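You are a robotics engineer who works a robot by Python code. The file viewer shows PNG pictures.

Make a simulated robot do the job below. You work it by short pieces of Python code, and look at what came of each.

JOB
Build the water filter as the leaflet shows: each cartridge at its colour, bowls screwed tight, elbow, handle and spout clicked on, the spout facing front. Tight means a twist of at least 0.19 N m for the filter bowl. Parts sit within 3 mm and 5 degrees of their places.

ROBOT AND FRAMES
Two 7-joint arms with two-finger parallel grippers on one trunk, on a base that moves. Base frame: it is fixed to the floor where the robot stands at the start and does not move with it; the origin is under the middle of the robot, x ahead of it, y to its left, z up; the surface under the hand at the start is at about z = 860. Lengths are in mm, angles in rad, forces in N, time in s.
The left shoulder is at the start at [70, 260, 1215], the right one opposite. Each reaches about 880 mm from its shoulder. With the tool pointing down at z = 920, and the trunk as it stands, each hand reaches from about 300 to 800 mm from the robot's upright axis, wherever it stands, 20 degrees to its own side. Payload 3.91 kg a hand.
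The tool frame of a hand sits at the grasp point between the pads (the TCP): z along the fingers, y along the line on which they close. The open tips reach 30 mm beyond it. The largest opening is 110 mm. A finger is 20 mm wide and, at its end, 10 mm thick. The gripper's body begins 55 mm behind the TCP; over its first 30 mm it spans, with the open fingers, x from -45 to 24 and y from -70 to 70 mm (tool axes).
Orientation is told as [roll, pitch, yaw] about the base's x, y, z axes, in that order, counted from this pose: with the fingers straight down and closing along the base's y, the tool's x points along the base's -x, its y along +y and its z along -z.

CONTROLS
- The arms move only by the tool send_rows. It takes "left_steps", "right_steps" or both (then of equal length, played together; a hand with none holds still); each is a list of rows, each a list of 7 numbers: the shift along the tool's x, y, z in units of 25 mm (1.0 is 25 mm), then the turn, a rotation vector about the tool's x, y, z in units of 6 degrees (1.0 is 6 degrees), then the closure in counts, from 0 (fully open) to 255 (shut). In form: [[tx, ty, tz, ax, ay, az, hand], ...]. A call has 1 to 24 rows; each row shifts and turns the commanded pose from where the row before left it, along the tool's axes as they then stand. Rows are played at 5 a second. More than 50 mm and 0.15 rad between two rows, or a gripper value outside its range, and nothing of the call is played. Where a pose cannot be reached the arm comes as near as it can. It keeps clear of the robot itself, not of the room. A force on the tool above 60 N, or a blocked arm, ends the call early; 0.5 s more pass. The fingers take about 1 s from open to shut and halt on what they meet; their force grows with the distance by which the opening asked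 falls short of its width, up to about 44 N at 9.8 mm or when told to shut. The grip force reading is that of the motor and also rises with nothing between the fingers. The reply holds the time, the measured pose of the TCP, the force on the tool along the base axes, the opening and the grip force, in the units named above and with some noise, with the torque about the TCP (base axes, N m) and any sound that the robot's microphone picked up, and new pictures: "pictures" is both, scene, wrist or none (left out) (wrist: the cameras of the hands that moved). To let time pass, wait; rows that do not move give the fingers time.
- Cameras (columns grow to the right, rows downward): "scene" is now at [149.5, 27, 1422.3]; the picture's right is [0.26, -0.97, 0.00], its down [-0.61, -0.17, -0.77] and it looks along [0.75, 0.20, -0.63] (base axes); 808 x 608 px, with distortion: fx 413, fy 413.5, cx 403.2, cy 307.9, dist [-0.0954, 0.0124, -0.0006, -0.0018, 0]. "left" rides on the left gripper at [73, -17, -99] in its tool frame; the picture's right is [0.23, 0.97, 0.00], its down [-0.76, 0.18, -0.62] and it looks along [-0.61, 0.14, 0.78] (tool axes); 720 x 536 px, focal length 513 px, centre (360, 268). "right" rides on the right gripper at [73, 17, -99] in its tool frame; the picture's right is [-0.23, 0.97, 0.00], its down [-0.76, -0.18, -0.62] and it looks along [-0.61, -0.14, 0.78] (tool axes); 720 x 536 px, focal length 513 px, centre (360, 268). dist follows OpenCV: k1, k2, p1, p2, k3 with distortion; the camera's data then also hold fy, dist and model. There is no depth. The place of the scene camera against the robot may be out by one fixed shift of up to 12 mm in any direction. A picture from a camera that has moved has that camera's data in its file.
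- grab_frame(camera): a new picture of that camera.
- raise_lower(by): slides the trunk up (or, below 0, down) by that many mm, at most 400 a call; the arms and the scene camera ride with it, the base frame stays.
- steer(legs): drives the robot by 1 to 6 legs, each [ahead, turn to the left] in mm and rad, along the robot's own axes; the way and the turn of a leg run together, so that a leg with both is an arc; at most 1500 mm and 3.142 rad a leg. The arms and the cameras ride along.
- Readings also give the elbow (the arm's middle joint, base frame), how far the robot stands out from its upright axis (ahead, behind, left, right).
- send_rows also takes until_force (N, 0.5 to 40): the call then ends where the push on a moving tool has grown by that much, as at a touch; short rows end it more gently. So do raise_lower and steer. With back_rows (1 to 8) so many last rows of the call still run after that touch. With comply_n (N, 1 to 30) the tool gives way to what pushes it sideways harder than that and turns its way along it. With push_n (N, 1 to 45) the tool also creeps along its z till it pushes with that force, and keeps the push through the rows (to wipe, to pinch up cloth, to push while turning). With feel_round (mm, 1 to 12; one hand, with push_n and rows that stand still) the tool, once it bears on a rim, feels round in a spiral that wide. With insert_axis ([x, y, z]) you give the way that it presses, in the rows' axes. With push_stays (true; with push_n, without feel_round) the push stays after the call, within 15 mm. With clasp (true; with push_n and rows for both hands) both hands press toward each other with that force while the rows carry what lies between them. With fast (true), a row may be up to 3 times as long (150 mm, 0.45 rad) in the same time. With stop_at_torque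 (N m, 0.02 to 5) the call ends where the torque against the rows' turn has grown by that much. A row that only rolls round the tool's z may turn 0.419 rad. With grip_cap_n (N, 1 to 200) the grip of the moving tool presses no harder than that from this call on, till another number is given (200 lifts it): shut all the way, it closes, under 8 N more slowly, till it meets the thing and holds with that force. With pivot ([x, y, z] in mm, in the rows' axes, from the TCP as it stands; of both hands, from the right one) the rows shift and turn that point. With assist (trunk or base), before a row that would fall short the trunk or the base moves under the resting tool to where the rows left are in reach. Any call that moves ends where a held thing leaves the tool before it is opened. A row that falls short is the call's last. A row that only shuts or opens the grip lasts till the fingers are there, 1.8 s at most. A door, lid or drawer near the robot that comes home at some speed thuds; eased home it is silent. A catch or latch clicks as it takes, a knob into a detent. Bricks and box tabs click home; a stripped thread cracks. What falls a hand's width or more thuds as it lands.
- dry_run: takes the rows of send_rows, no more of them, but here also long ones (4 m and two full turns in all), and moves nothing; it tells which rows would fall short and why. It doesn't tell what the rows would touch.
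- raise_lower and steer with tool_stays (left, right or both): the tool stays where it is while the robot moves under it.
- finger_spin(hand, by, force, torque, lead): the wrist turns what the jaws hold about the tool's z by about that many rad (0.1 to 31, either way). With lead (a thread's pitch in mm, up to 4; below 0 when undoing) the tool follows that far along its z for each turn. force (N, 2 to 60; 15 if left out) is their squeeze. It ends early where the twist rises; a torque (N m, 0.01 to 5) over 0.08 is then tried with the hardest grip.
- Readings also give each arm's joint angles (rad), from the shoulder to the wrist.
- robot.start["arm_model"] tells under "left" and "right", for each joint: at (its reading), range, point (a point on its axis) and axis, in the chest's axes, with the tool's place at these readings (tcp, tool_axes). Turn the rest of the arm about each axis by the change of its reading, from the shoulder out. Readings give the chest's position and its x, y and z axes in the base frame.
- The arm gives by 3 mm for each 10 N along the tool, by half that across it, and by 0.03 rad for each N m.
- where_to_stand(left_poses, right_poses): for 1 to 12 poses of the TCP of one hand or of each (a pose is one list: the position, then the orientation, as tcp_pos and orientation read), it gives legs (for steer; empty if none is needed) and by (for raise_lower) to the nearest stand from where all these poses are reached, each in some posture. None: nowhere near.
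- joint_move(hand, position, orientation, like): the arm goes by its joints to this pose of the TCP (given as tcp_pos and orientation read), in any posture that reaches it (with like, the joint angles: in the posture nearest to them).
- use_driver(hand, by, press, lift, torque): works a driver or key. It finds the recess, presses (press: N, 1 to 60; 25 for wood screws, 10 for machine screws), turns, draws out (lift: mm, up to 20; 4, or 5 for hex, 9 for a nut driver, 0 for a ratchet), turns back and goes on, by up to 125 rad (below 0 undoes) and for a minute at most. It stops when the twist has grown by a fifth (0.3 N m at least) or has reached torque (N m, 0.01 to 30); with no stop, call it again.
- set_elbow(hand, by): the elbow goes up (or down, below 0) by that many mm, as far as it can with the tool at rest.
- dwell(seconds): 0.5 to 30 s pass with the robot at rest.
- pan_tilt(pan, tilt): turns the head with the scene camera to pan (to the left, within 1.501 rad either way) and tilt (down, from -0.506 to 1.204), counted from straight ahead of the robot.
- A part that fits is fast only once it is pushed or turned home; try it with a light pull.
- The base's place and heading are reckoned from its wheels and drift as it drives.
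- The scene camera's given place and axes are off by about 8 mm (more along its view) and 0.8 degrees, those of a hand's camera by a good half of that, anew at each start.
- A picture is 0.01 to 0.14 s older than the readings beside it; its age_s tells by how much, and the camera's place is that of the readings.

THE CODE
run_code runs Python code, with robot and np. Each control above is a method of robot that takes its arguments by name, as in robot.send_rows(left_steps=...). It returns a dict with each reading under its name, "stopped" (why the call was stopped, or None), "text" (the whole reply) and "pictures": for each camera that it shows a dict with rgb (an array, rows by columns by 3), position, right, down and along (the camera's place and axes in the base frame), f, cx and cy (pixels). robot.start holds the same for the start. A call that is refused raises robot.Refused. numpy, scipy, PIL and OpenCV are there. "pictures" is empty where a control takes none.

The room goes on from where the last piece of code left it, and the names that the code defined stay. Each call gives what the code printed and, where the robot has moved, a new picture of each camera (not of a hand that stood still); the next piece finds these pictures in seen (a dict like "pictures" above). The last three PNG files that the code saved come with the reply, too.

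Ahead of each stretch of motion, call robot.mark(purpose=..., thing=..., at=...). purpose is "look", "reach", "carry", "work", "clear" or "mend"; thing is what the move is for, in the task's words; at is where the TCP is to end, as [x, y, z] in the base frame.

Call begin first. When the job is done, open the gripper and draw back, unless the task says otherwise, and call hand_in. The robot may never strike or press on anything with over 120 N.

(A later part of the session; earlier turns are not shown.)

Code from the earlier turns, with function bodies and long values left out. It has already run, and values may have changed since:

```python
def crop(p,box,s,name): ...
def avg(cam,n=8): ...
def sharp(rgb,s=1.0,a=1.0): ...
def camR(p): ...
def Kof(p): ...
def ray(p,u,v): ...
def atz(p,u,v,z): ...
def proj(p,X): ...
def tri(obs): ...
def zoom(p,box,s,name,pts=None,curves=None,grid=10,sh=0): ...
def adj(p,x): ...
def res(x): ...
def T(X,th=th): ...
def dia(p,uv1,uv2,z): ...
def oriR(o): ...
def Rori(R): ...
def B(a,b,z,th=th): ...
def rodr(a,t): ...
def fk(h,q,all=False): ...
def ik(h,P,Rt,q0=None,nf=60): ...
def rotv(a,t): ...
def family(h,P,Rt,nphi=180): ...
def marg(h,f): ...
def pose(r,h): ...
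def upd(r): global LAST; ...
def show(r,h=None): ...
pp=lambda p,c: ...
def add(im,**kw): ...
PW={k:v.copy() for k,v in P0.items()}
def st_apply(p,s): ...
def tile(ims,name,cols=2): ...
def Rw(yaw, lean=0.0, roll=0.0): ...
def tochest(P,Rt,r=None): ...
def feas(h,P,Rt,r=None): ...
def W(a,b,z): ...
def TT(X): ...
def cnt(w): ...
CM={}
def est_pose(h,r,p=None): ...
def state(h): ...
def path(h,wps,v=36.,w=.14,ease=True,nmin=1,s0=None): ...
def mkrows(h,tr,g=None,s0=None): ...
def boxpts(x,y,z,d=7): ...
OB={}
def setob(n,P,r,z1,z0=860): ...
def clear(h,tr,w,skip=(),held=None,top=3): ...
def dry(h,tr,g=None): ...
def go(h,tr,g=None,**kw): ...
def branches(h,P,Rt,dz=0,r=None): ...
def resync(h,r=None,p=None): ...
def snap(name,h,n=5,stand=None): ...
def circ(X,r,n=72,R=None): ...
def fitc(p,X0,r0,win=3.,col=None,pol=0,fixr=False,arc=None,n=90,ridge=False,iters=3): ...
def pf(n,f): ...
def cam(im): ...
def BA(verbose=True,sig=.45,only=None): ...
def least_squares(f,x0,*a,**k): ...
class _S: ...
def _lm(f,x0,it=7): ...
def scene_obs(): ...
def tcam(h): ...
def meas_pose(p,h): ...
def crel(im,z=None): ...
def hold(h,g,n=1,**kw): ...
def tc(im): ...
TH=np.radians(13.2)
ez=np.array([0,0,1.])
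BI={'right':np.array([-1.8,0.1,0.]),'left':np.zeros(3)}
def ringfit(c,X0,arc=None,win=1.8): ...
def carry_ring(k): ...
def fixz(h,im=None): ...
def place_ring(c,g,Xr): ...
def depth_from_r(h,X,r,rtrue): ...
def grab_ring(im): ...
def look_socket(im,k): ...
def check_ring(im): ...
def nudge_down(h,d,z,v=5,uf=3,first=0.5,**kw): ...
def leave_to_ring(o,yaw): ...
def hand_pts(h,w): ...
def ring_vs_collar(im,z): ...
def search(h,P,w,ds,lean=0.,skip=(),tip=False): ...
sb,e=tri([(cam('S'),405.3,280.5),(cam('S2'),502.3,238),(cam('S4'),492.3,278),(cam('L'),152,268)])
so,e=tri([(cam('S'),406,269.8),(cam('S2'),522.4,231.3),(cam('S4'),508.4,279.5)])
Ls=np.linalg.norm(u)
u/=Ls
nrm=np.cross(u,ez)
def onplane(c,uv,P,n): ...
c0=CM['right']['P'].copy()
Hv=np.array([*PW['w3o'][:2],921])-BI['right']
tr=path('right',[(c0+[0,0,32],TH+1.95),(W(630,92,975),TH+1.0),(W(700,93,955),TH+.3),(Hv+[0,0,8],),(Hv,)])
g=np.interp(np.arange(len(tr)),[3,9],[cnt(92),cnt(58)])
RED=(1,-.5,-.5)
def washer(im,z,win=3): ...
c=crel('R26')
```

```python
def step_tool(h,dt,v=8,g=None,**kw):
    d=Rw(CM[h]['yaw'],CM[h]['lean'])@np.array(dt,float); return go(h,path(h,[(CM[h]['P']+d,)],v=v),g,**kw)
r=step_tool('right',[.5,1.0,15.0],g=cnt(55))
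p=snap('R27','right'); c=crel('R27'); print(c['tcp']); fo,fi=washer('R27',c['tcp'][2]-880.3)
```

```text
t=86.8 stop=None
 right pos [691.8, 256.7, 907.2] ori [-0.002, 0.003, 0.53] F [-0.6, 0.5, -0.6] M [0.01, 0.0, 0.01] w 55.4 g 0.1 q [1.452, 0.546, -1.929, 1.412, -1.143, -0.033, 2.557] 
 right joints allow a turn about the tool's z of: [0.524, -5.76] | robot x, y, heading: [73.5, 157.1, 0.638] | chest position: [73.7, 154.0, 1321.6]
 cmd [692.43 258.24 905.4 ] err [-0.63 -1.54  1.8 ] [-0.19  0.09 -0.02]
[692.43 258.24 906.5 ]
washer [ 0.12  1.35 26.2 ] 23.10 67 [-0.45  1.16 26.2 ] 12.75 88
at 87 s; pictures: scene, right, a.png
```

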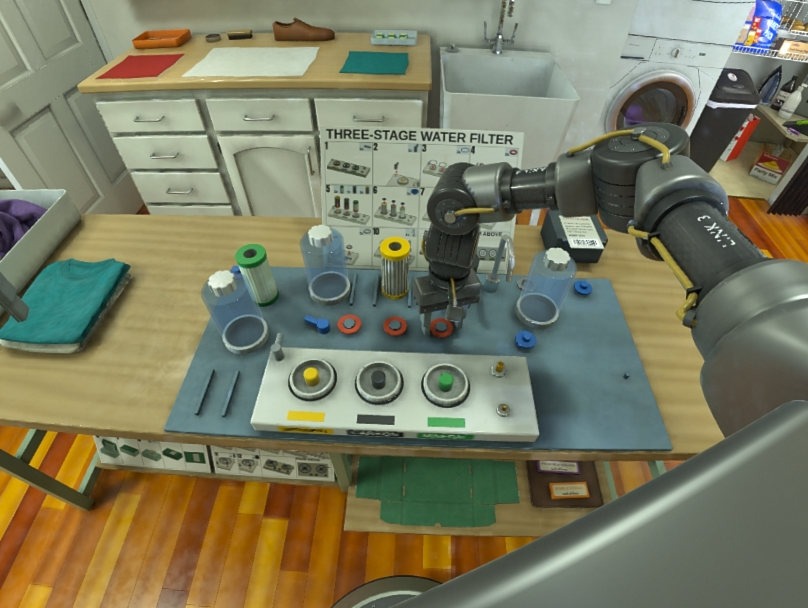

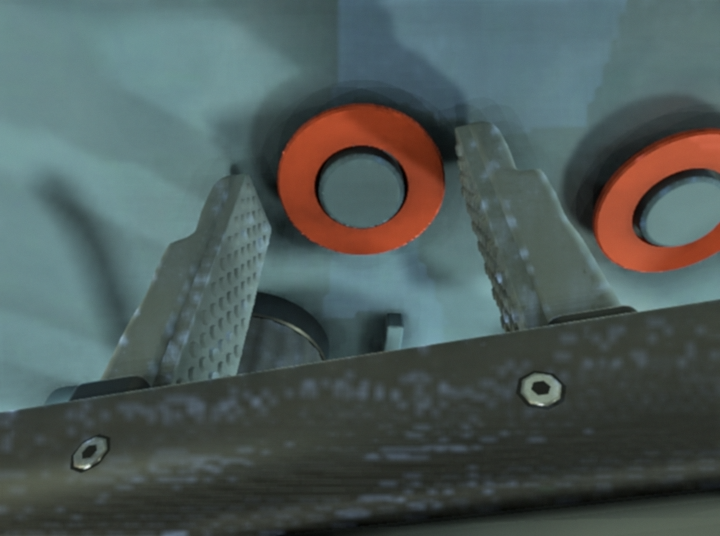

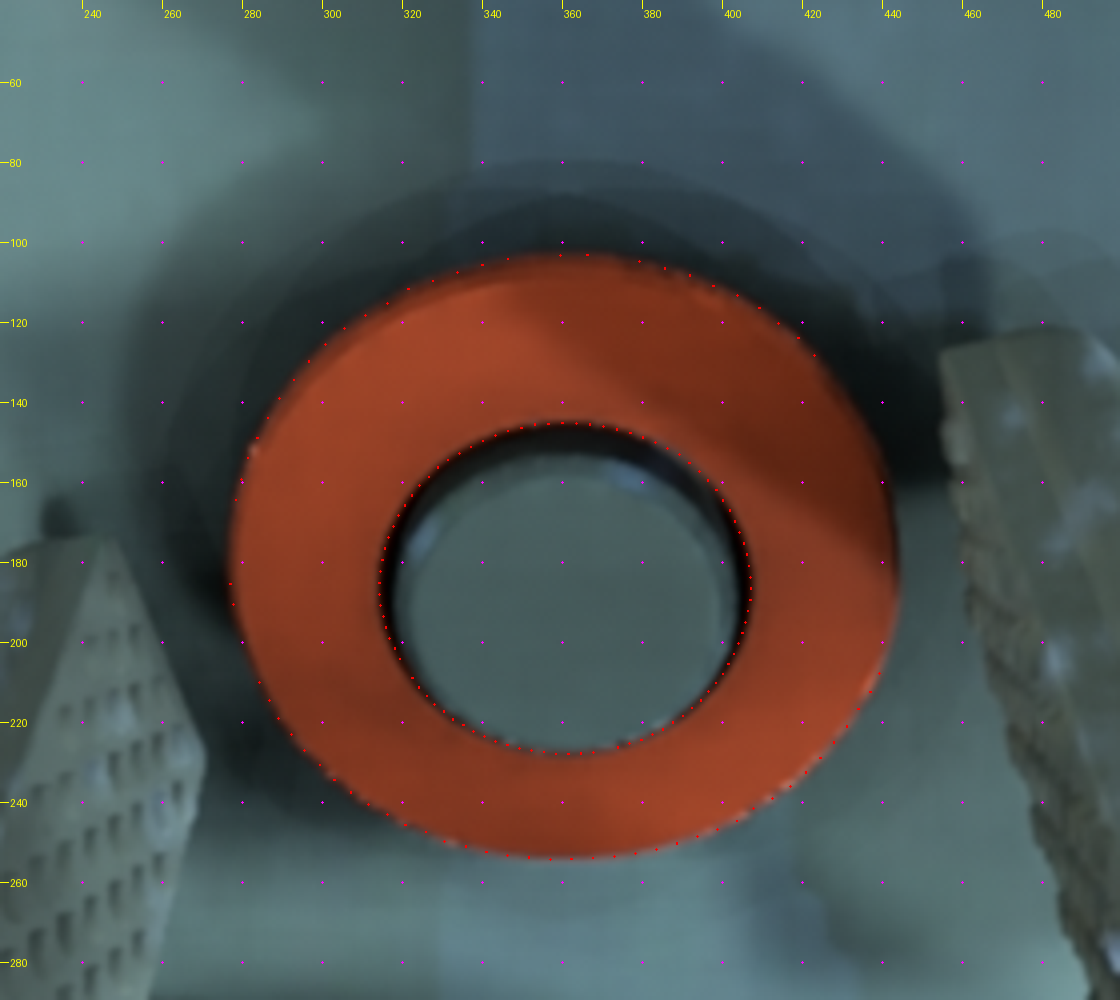

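```python
SOCK={'Y':np.array([500.7,441.5]),'K':np.array([525.2,331.9]),'G':np.array([551.0,223.0])}   # as the right arm's readings place them
def close_shift(h,dt,**kw):
    d=Rw(CM[h]['yaw'],CM[h]['lean'])@np.array(dt,float); s=state(h); s[:3]+=d
    return go(h,np.array([s,s]),[CM[h]['g'],255],**kw)
def carry_washer(k,yaw,Xw):
    c0=CM['right']['P'].copy(); off=Rw(yaw)@np.array([Xw[0],Xw[1],0])
    Hv=np.array([*SOCK[k],928.5+Xw[2]+2+3.])-BI['right']-off
    robot.mark(purpose="carry",thing="red washer",at=[float(Hv[0]),float(Hv[1]),951])
    u=Hv-c0; u[2]=0; u/=np.linalg.norm(u)
    tr=path('right',[(c0+[0,0,14],),(c0+u*30+[0,0,52],),(Hv-u*30+[0,0,16],yaw),(Hv+[0,0,6],),(Hv,)],v=30)
    print(len(tr),clear('right',tr,46,held=circ([0,0,29],23),top=4),dry('right',tr)); return tr
r=close_shift('right',[0,.6,0]); p=snap('R28','right',3); fo,fi=washer('R28',26.2); assert 42<r['right_width']<47
tr=carry_washer('G',TH+.9,fi['X']); r=go('right',tr)
def washer_vs_collar(im,zw):
    p=snap(im,'right'); t=tc(im); zt=crel(im)['tcp'][2]
    fo=fitc(t,[0,0,zw],23.1,win=2.5,col=RED,pol=-1); fi=fitc(t,fo['X'],12.7,win=2,col=RED,pol=1)
    g2=fitc(t,[0,0,zt-919.5],32.3,win=3,pol=1); Xc=depth_from_r('right',g2['X'],g2['r'],32.25)
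    print('washer',fo['X'],fo['r'],fi['X'],fi['r'],'collar',g2['X'],Xc,g2['inl'])
    zoom(t,(210,30,510,300),4,'a.png',curves=[fo['E'],fi['E'],g2['E']],grid=20); return fo,fi,g2,Xc
fo,fi,g2,Xc=washer_vs_collar('R29',26.2)
```

```text
t=88.2 stop=None
 right pos [691.8, 257.2, 907.4] ori [0.0, 0.005, 0.53] F [0.0, -0.1, 0.8] M [0.0, 0.04, 0.01] w 42.8 g 12.2 q [1.452, 0.545, -1.929, 1.41, -1.145, -0.031, 2.555] 
 right joints allow a turn about the tool's z of: [0.524, -5.76] | robot x, y, heading: [73.5, 157.1, 0.638] | chest position: [73.6, 154.1, 1321.6]
 cmd [692.13 258.76 905.4 ] err [-0.33 -1.56  2.  ] [-0.14  0.25 -0.02]
washer [ 0.73 -0.14 26.2 ] 23.18 45 [ 0.02  0.1  26.2 ] 12.84 81
10 [('pGc', (9, 9)), ('ck', (10, 0)), ('pG', (10, 9)), ('spout7', (41, 0))] every row is in reach
t=91.5 stop=None
 right pos [550.5, 221.7, 961.2] ori [0.006, 0.002, 1.128] F [0.2, 0.6, -0.4] M [0.0, 0.02, 0.03] w 42.8 g 12.0 q [1.574, 0.585, -1.995, 2.079, -1.192, -0.194, 2.534] 
 right joints allow a turn about the tool's z of: [0.349, -5.585] | robot x, y, heading: [73.5, 157.1, 0.638] | chest position: [73.6, 155.3, 1326.7]
 cmd [552.3  222.98 959.1 ] err [-1.8  -1.28  2.1 ] [ 0.04  0.36 -0.14]
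washer [ 0.76 -0.09 26.2 ] 23.22403023421659 [ 0.1  -0.06 26.2 ] 12.850418473887904 collar [-0.98 -0.2  40.93] [-1.12 -0.23 41.2 ] 55
at 91 s; pictures: scene, right, a.png
```

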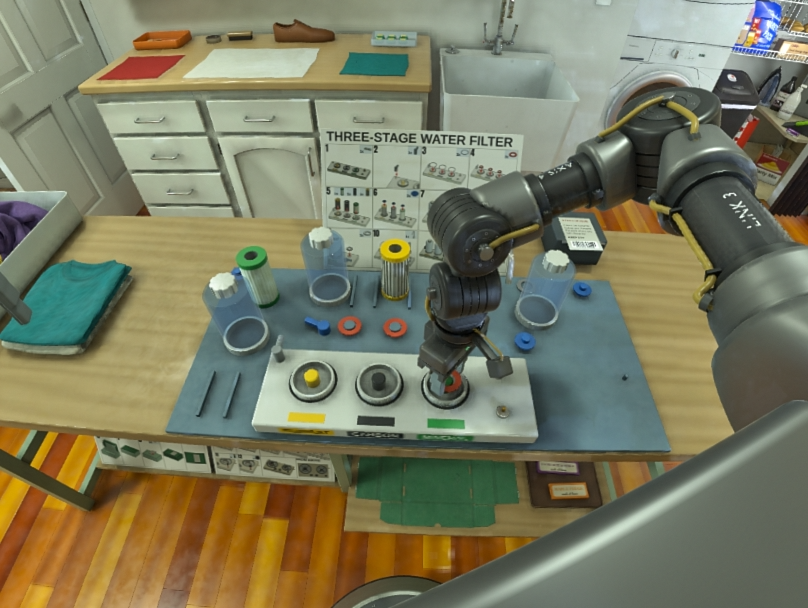

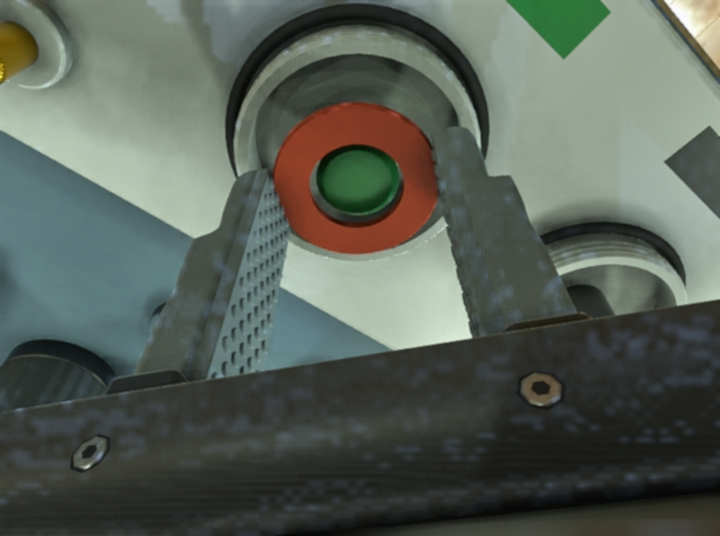

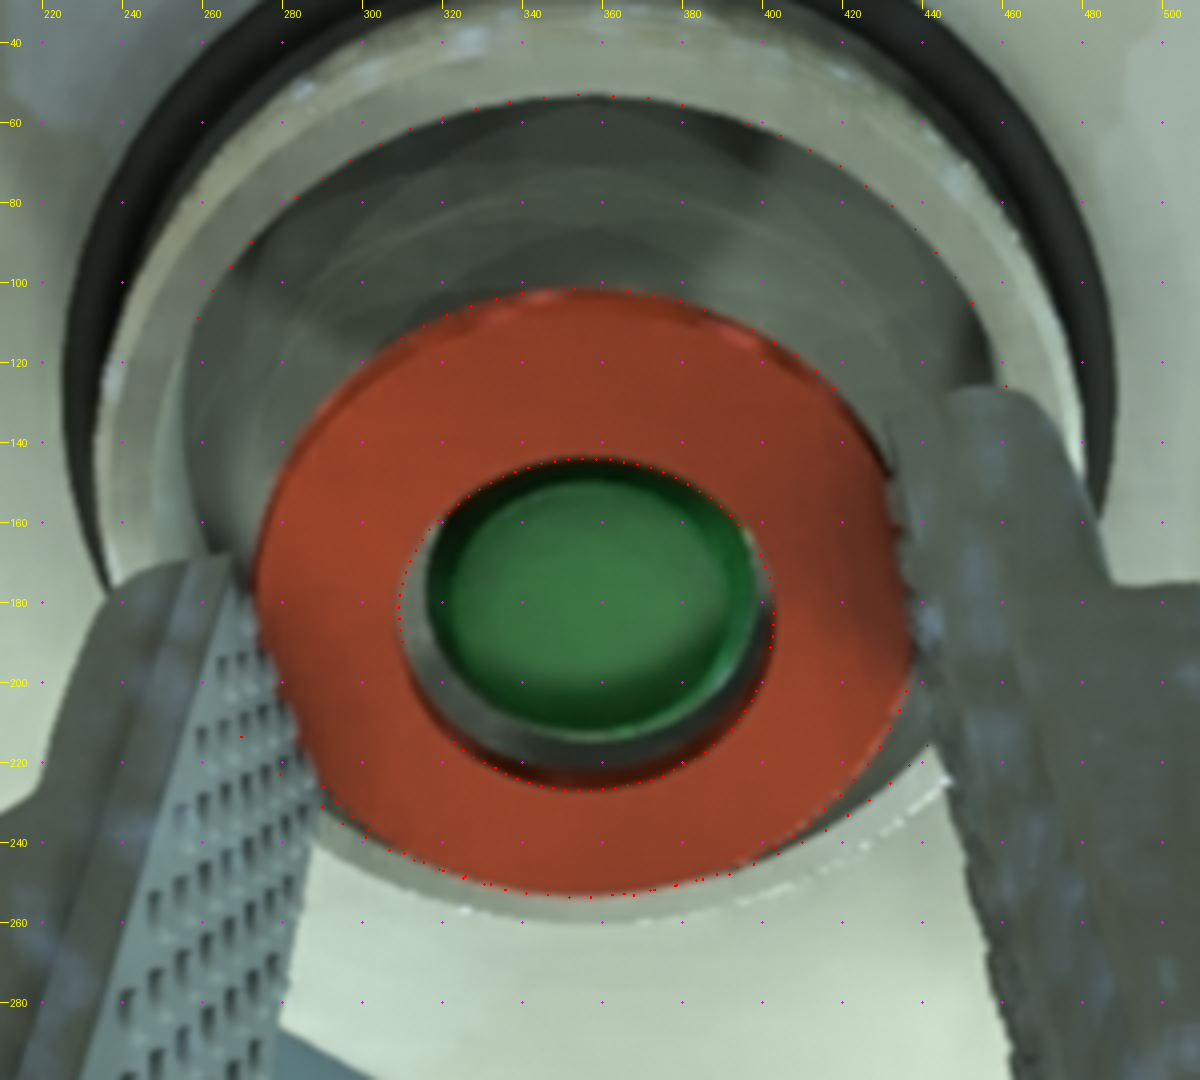

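```python
def thread_washer(fi,Xc,gain=.6):
    d=Rw(CM['right']['yaw'])@(Xc-fi['X'])*gain
    r=nudge_down('right',d,CM['right']['P'][2]-(Xc[2]-31.0),v=3.5,uf=4,first=-1)
    return r
r=thread_washer(fi,Xc)
fo,fi,g2,Xc=washer_vs_collar('R30',26.2)
```

```text
t=92.7 stop=None
 right pos [551.7, 224.0, 950.7] ori [0.0, -0.002, 1.128] F [0.5, 0.2, -0.1] M [0.03, 0.0, 0.04] w 42.8 g 11.7 q [1.55, 0.579, -2.002, 2.059, -1.182, -0.222, 2.52] 
 right joints allow a turn about the tool's z of: [0.524, -5.585] | robot x, y, heading: [73.5, 157.1, 0.638] | chest position: [73.8, 155.3, 1326.7]
 cmd [552.7 223.6 948.9] err [-1.   0.4  1.8] [ 0.1  -0.05 -0.14]
washer [ 0.64 -0.14 26.2 ] 23.30518303938542 [ 0.12  0.02 26.2 ] 12.979220566871893 collar [ 0.48  0.67 30.04] [ 0.08  0.58 30.81] 57
at 93 s; pictures: scene, right, a.png
```

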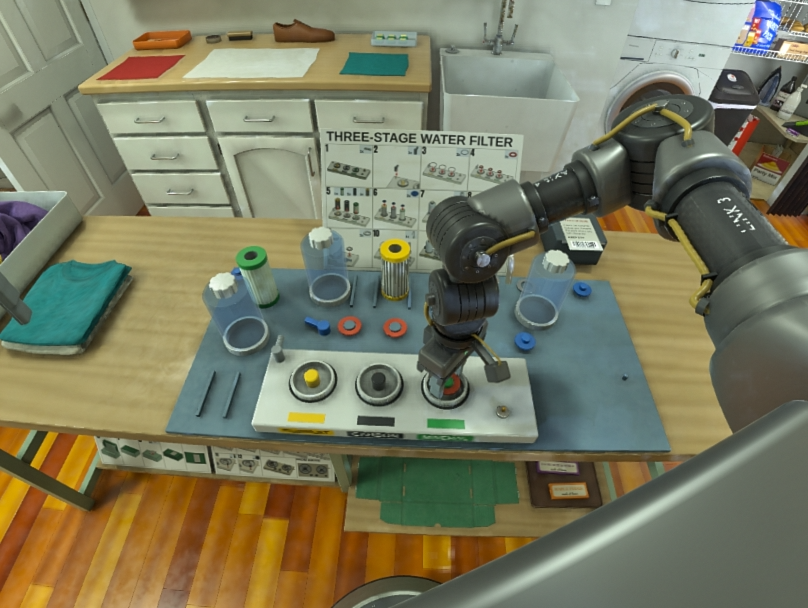

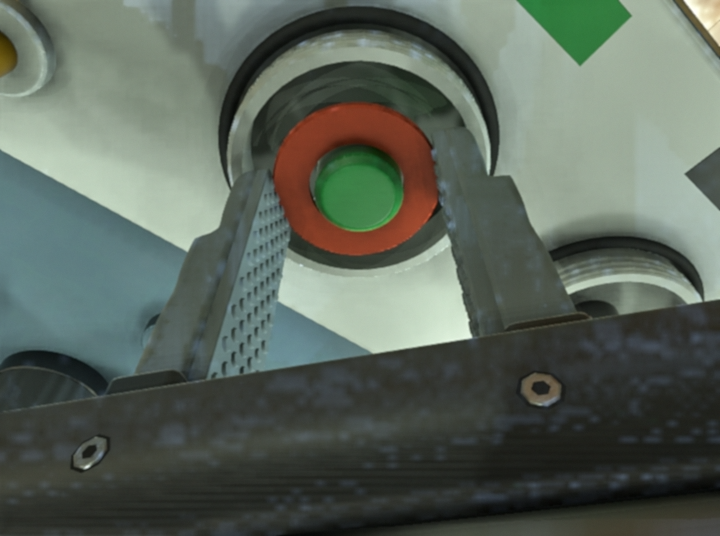

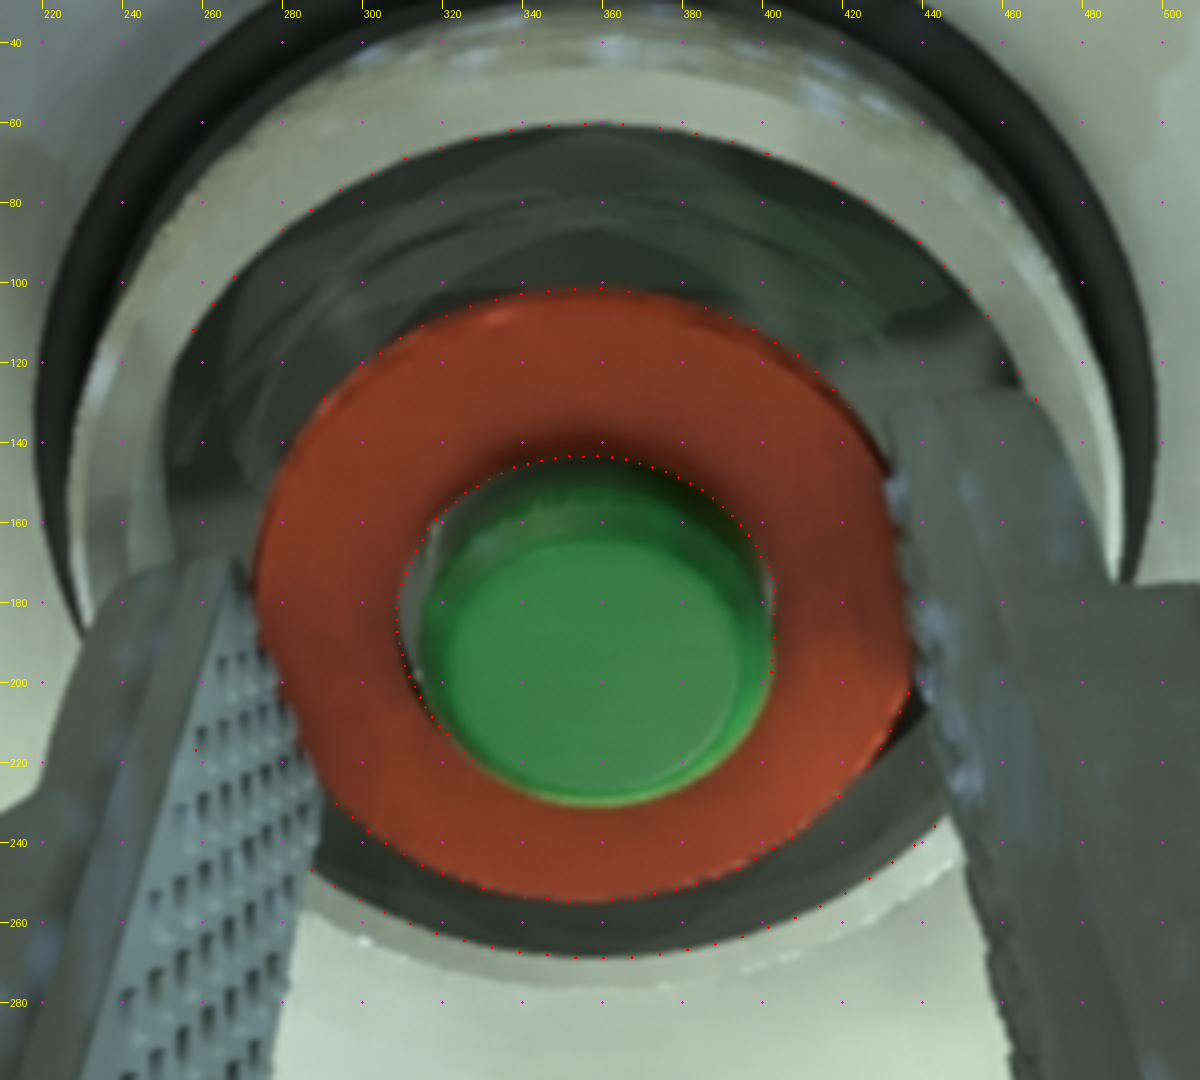

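```python
def release_washer(im):
    robot.mark(purpose="clear",thing="red washer",at=[float(x) for x in CM['right']['P']+[0,0,20]])
    r=hold('right',cnt(58)); p=snap(im,'right',3); t=tc(im)
    g2=fitc(t,[0,0,30.5],32.3,win=3,pol=1); Xc=depth_from_r('right',g2['X'],g2['r'],32.25)
    fo=fitc(t,[Xc[0],Xc[1],Xc[2]+12.5],23.1,win=3,col=RED,pol=-1); print(Xc,'washer',fo['X'],fo['r'],fo['inl'],depth_from_r('right',fo['X'],fo['r'],23.15))
    zoom(t,(210,30,510,300),3,'a.png',curves=[fo['E'],g2['E']],grid=20)
release_washer('R31')
```

```text
t=93.3 stop=None
 right pos [551.8, 224.1, 950.5] ori [0.0, -0.002, 1.128] F [-0.3, 0.2, 0.4] M [-0.02, -0.03, 0.01] w 57.8 g 0.1 q [1.55, 0.579, -2.0, 2.059, -1.182, -0.22, 2.52] 
 right joints allow a turn about the tool's z of: [0.524, -5.585] | robot x, y, heading: [73.5, 157.1, 0.638] | chest position: [73.8, 155.3, 1326.7]
 cmd [552.7 223.6 948.9] err [-0.9  0.5  1.6] [ 0.1  -0.05 -0.14]
[ 0.35  0.62 30.5 ] washer [ 0.08 -0.15 43.  ] 23.0580741542513 64 [-0.19 -0.22 43.56]
at 93 s; pictures: scene, right, a.png
```

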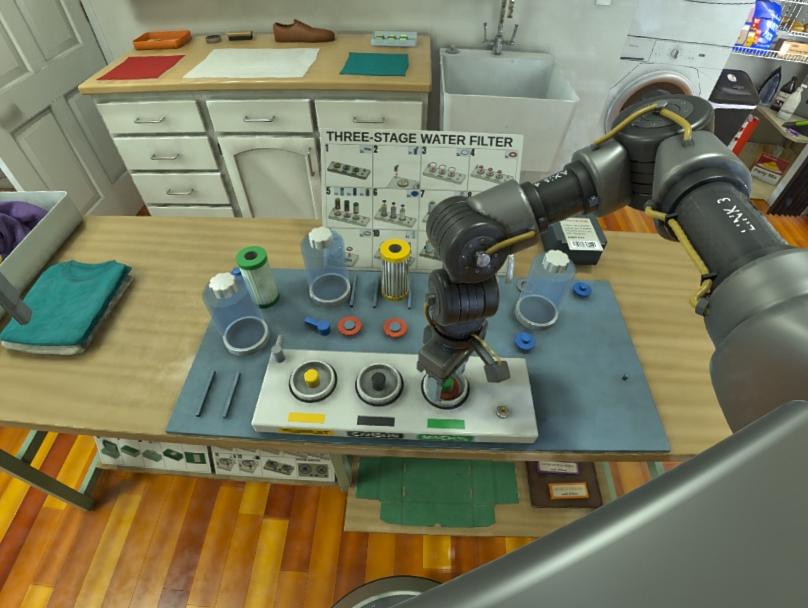

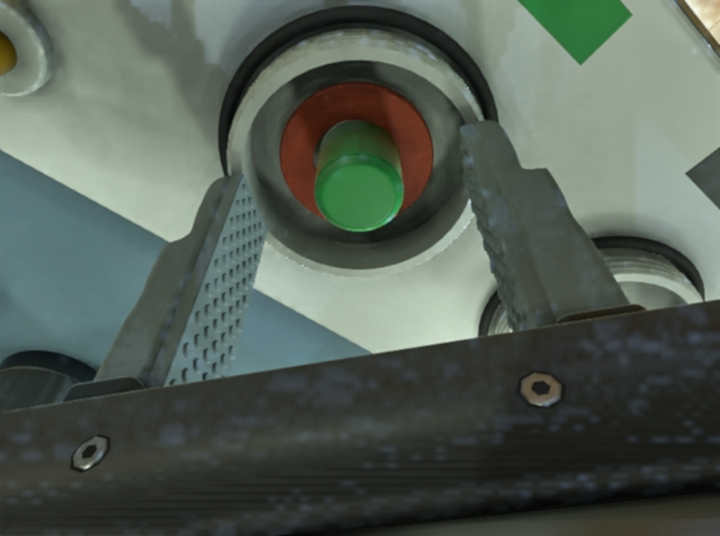

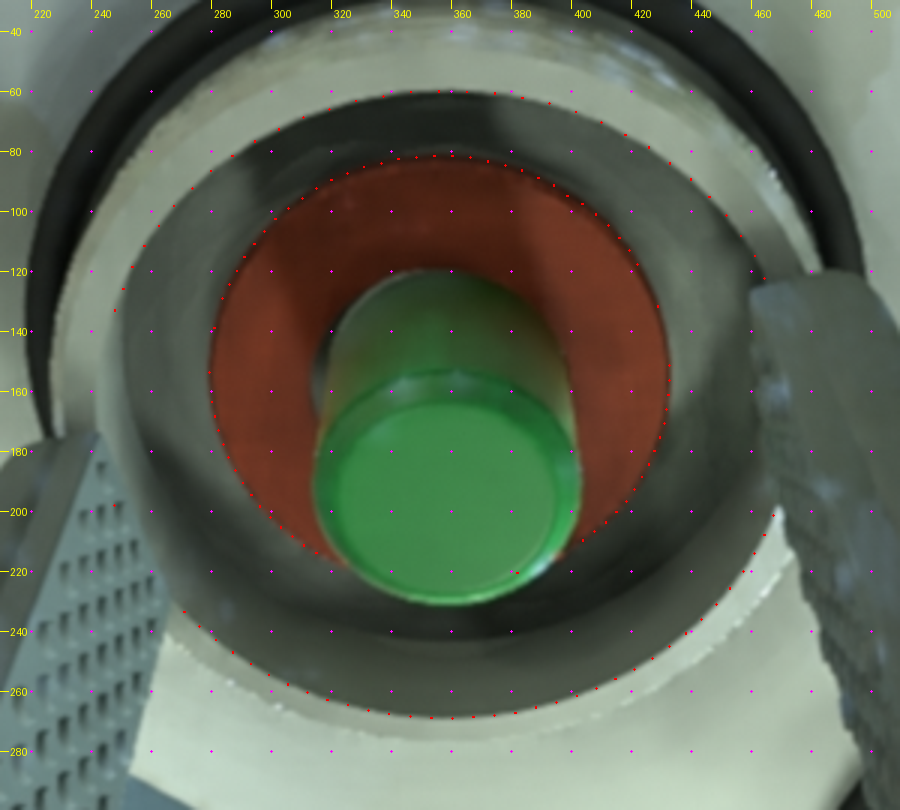

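```python
BI['right']=np.array([-1.1,-.4,1.3])
def reach_washer(k,yaw,im):
    c0=CM['right']['P'].copy(); Hv=np.array([*PW[k+'o'][:2],920])-BI['right']
    u=Hv-c0; u[2]=0; u/=np.linalg.norm(u)
    tr=path('right',[(c0+[0,0,18]+2*u,),((c0+Hv)/2*[1,1,0]+[0,0,975],yaw),(Hv+[0,0,22]-12*u,),(Hv,)],v=30)
    cl=clear('right',tr[2:],58,top=3); print(len(tr),cl,dry('right',tr)); assert cl[0][1][0]>5
    robot.mark(purpose="reach",thing="red washer",at=[float(Hv[0]),float(Hv[1]),907])
    r=go('right',tr)
    p=snap(im,'right'); c=crel(im); fo,fi=washer(im,c['tcp'][2]-880.3); X=depth_from_r('right',fi['X'],fo['r'],23.08); print(X)
    assert fo['inl']>50 and np.abs(X[:2]).max()<4 and 36<X[2]<44
    r=step_tool('right',[X[0]*.7,X[1]*.7,X[2]-26.5],g=cnt(55))
    p=snap('tmp','right',3); fo,fi=washer('tmp',26.5); X=depth_from_r('right',fi['X'],fo['r'],23.1); print(X)
    assert fo['inl']>45 and np.abs(X[:2]).max()<3 and 24<X[2]<28.3
    r=close_shift('right',[0,X[1]*.6,0]); assert 41<r['right_width']<47
    p=snap('tmp','right',3); fo,fi=washer('tmp',X[2]); return fi['X']
Xw=reach_washer('w2',TH+.8,'R32')
tr=carry_washer('K',TH+.9,Xw); r=go('right',tr)
fo,fi,g2,Xc=washer_vs_collar('R33',Xw[2])
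```

```text
9 [('pGc', (24, 0)), ('cy', (25, 6)), ('pKc', (31, 0))] every row is in reach
t=95.5 stop=None
 right pos [673.5, 344.8, 919.7] ori [0.004, 0.0, 1.029] F [0.0, -0.1, 0.1] M [0.0, 0.02, -0.02] w 57.8 g 0.1 q [1.484, 0.302, -2.012, 1.21, -1.103, 0.084, 2.124] 
 right joints allow a turn about the tool's z of: [1.047, -5.411] | robot x, y, heading: [73.5, 157.1, 0.638] | chest position: [73.0, 154.5, 1334.1]
 cmd [673.09 345.51 918.7 ] err [ 0.41 -0.71  1.  ] [ 0.12  0.2  -0.08]
washer [ 0.53  2.46 39.66] 23.01 84 [ 0.22  2.37 39.66] 12.76 84
[ 0.01  2.32 40.09]
t=96.6 stop=None
 right pos [671.8, 344.8, 905.3] ori [0.004, 0.0, 1.029] F [-0.5, 0.8, -0.3] M [0.01, 0.0, 0.03] w 54.8 g 0.0 q [1.457, 0.291, -2.016, 1.187, -1.086, 0.075, 2.117] 
 right joints allow a turn about the tool's z of: [1.047, -5.411] | robot x, y, heading: [73.5, 157.1, 0.638] | chest position: [72.9, 154.8, 1334.1]
 cmd [671.7  346.34 905.11] err [ 0.1  -1.54  0.19] [ 0.12  0.2  -0.08]
washer [-0.24 -0.46 26.5 ] 23.09 71 [-0.67 -0.56 26.5 ] 12.83 81
[-0.71 -0.57 26.57]
t=98.0 stop=None
 right pos [672.0, 344.8, 906.5] ori [0.004, 0.001, 1.029] F [0.8, 0.2, 0.0] M [0.02, 0.01, -0.03] w 45.4 g 12.3 q [1.459, 0.291, -2.016, 1.183, -1.087, 0.077, 2.114] 
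 right joints allow a turn about the tool's z of: [1.047, -5.411] | robot x, y, heading: [73.5, 157.1, 0.638] | chest position: [72.8, 154.8, 1334.1]
 cmd [671.99 346.16 905.11] err [ 0.01 -1.36  1.39] [ 0.07  0.23 -0.08]
washer [-0.55  0.27 26.57] 23.15 49 [-0.75 -0.22 26.57] 12.80 85
9 [('pKc', (9, 8)), ('pK', (11, 8)), ('cy', (25, 0)), ('pYc', (50, 8))] every row is in reach
t=100.3 stop=None
 right pos [523.1, 332.2, 960.7] ori [0.0, -0.001, 1.132] F [-0.4, -0.4, 0.5] M [-0.02, -0.01, -0.01] w 45.3 g 12.2 q [1.515, 0.3, -1.89, 1.808, -1.257, -0.131, 2.573] 
 right joints allow a turn about the tool's z of: [0.349, -5.76] | robot x, y, heading: [73.5, 157.1, 0.638] | chest position: [74.0, 155.3, 1331.6]
 cmd [525.78 331.71 958.77] err [-2.68  0.49  1.93] [ 0.05 -0.02  0.09]
washer [-0.32  0.36 26.57] 23.26552154918483 [-0.86 -0.16 26.57] 12.903436234171032 collar [-0.92 -1.65 40.5 ] [-0.54 -1.55 39.76] 49
at 100 s; pictures: scene, right, a.png
```

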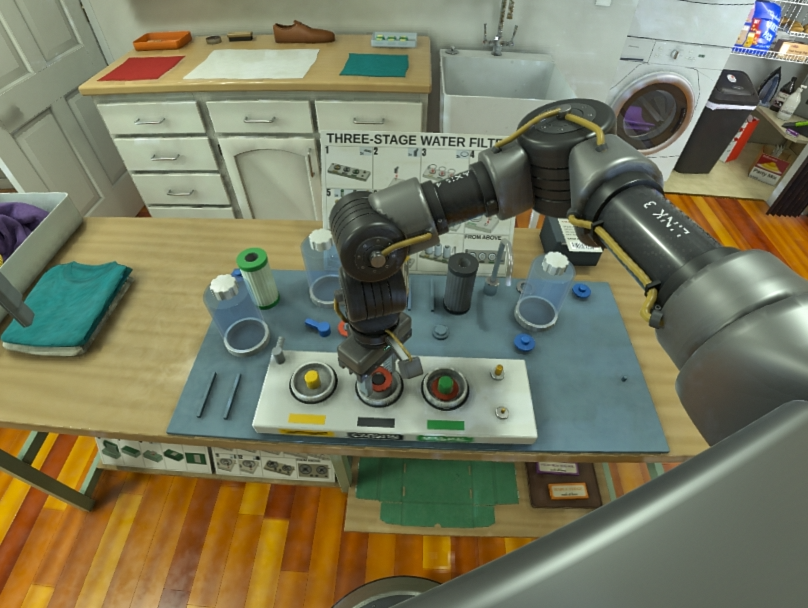

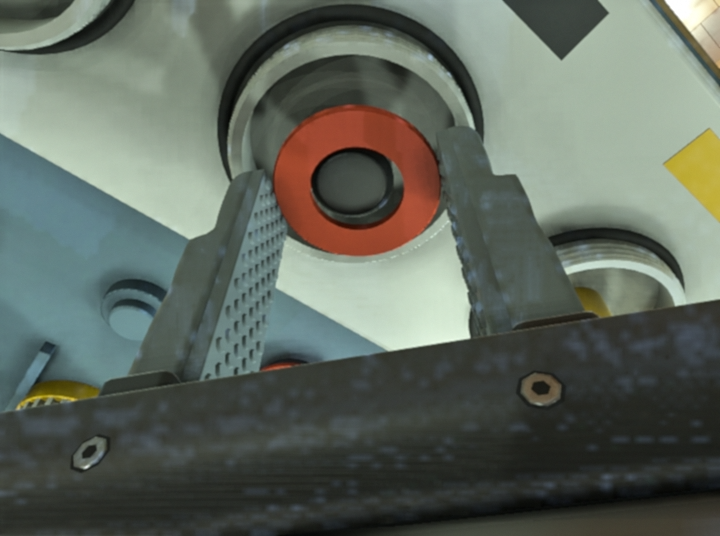

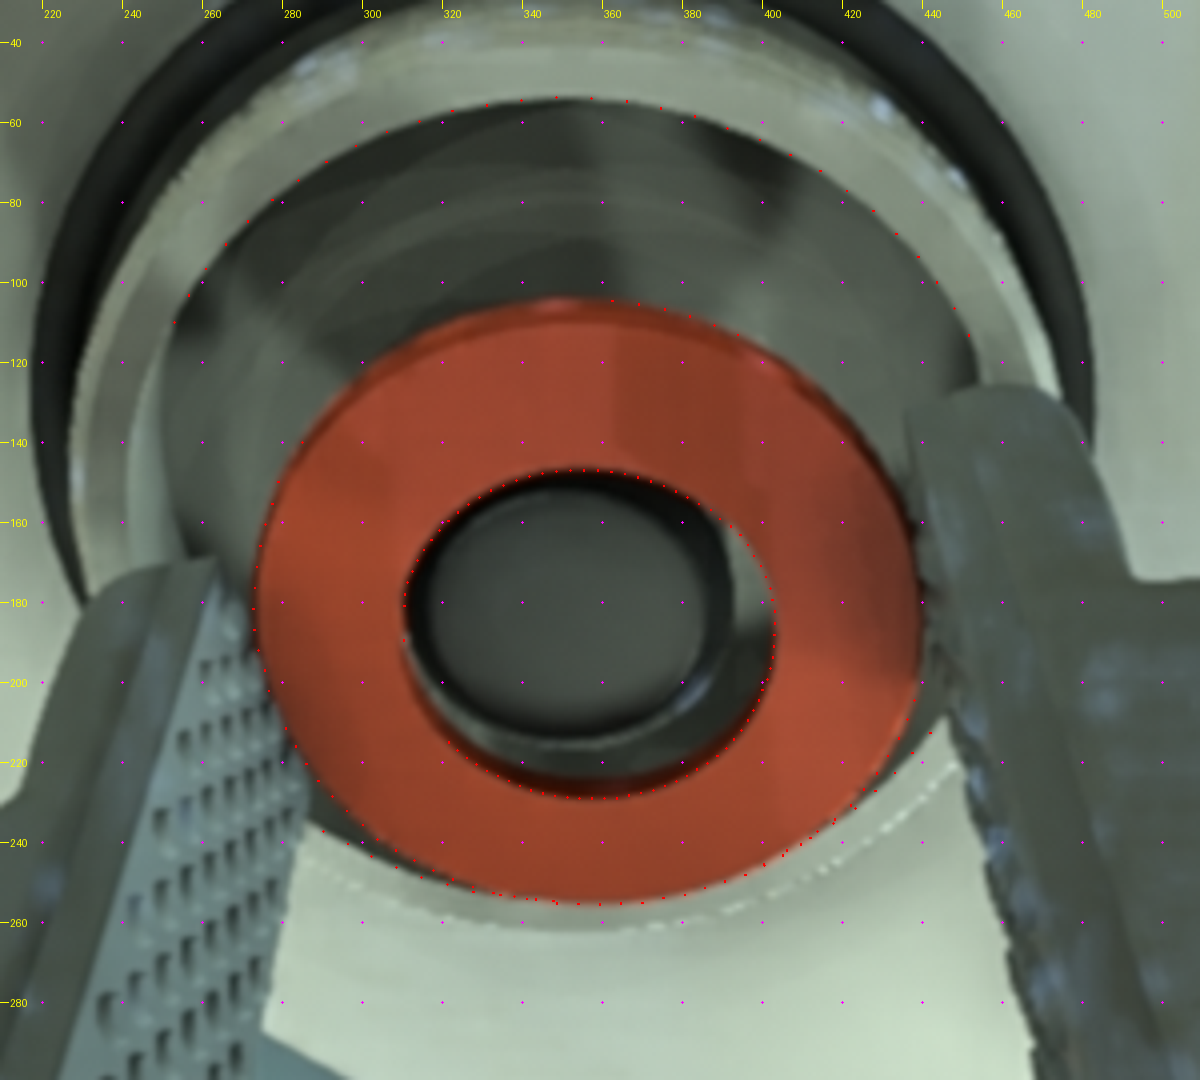

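```python
r=thread_washer(fi,Xc)
fo,fi,g2,Xc=washer_vs_collar('R34',Xw[2])
if not r['stopped'] and Xc[2]<32 and np.linalg.norm((Xc-fi['X'])[:2])<1.5: release_washer('R35')
```

```text
t=101.4 stop=None
 right pos [523.8, 331.7, 949.8] ori [0.0, -0.001, 1.13] F [-0.3, 1.8, 1.0] M [0.08, -0.05, -0.01] w 45.3 g 12.1 q [1.499, 0.304, -1.895, 1.796, -1.244, -0.145, 2.557] 
 right joints allow a turn about the tool's z of: [0.349, -5.76] | robot x, y, heading: [73.5, 157.1, 0.638] | chest position: [73.8, 155.4, 1331.7]
 cmd [526.46 331.18 950.01] err [-2.66  0.52 -0.21] [ 0.05 -0.02 -0.02]
washer [-0.37  0.36 26.57] 23.5359028820409 [-1.11 -0.47 26.57] 13.26301210303966 collar [-0.57  0.07 30.92] [-1.06 -0.05 31.84] 57
t=102.0 stop=None
 right pos [523.8, 331.5, 949.5] ori [0.0, -0.001, 1.13] F [-0.6, 0.5, -0.8] M [0.0, 0.02, -0.01] w 58.3 g 0.1 q [1.497, 0.304, -1.895, 1.794, -1.244, -0.145, 2.555] 
 right joints allow a turn about the tool's z of: [0.349, -5.76] | robot x, y, heading: [73.5, 157.1, 0.638] | chest position: [73.6, 155.0, 1331.6]
 cmd [526.46 331.18 950.01] err [-2.66  0.32 -0.51] [ 0.05 -0.02 -0.02]
[-1.21 -0.   31.36] washer [-0.95  0.14 43.86] 23.068000298558594 56 [-1.19  0.08 44.36]
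at 102 s; pictures: scene, right, a.png
```

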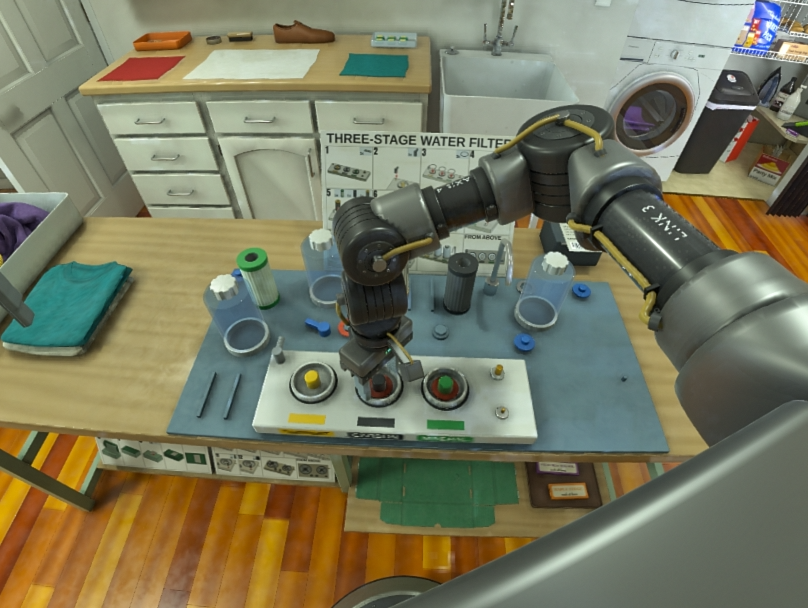

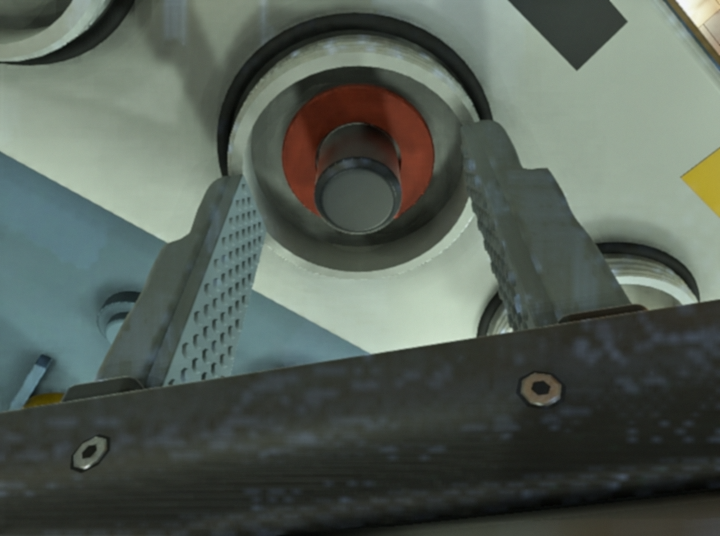

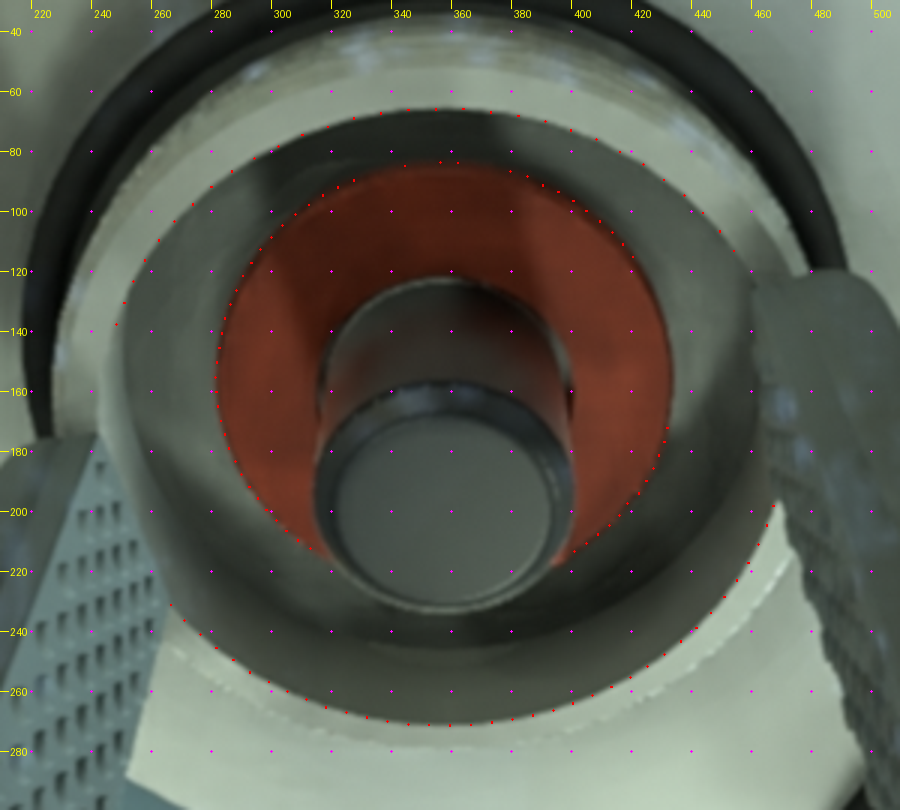

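```python
Xw=reach_washer('w1',TH+1.1,'R36')
tr=carry_washer('Y',TH+1.0,Xw); r=go('right',tr)
fo,fi,g2,Xc=washer_vs_collar('R37',Xw[2])
```

```text
9 [('bowlM', (16, 6)), ('handle', (17, 6)), ('pK', (22, 0))] every row is in reach
t=104.2 stop=None
 right pos [652.7, 431.9, 920.8] ori [0.001, 0.0, 1.324] F [0.3, -0.1, 0.5] M [0.0, 0.0, -0.03] w 58.3 g 0.1 q [1.478, 0.023, -2.096, 0.867, -1.096, 0.258, 1.813] 
 right joints allow a turn about the tool's z of: [1.571, -5.061] | robot x, y, heading: [73.5, 157.1, 0.638] | chest position: [72.8, 154.7, 1331.6]
 cmd [652.54 432.94 918.7 ] err [ 0.16 -1.04  2.1 ] [ 0.01  0.06 -0.37]
washer [-0.89  1.41 40.61] 23.03 86 [-1.26  1.35 40.61] 12.79 90
[-1.4   1.32 40.89]
t=105.5 stop=None
 right pos [650.0, 433.2, 904.8] ori [0.001, 0.0, 1.324] F [0.0, -0.4, -0.3] M [-0.04, -0.01, -0.02] w 55.3 g 0.1 q [1.447, 0.003, -2.107, 0.822, -1.08, 0.258, 1.801] 
 right joints allow a turn about the tool's z of: [1.745, -5.061] | robot x, y, heading: [73.5, 157.1, 0.638] | chest position: [72.7, 154.7, 1331.6]
 cmd [651.88 434.12 904.31] err [-1.88 -0.92  0.49] [ 0.01  0.06 -0.37]
washer [-0.1  -0.62 26.5 ] 23.16 68 [-0.51 -0.77 26.5 ] 12.90 86
[-0.34 -0.73 26.2 ]
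t=107.3 stop=None
 right pos [650.3, 433.2, 905.1] ori [0.001, 0.0, 1.326] F [-0.6, 0.1, -0.7] M [-0.01, 0.03, 0.0] w 42.8 g 12.3 q [1.447, 0.003, -2.107, 0.82, -1.08, 0.26, 1.796] 
 right joints allow a turn about the tool's z of: [1.745, -5.061] | robot x, y, heading: [73.5, 157.1, 0.638] | chest position: [72.6, 154.8, 1331.6]
 cmd [652.31 434.01 904.31] err [-2.01 -0.81  0.79] [ 0.01  0.06 -0.25]
washer [ 0.46 -0.1  26.2 ] 23.29 61 [ 0.03 -0.12 26.2 ] 12.94 78
9 [('pYc', (8, 8)), ('pY', (9, 8)), ('handle', (14, 0)), ('bowlM', (16, 0))] every row is in reach
t=109.5 stop=None
 right pos [500.8, 440.9, 959.3] ori [0.001, -0.002, 1.229] F [0.1, -0.5, 1.3] M [-0.04, 0.02, -0.05] w 42.8 g 12.0 q [1.553, 0.009, -1.934, 1.435, -1.206, 0.03, 2.414] 
 right joints allow a turn about the tool's z of: [0.698, -5.76] | robot x, y, heading: [73.5, 157.1, 0.638] | chest position: [74.5, 155.7, 1324.7]
 cmd [501.7  441.97 958.4 ] err [-0.9  -1.07  0.9 ] [ 0.13  0.02 -0.08]
washer [ 0.56  0.04 26.2 ] 23.216817726501706 [ 1.04 -0.2  26.2 ] 12.341997007585482 collar [ 0.52  0.69 39.64] [ 0.45  0.67 39.78] 45
at 110 s; pictures: scene, right, a.png
```

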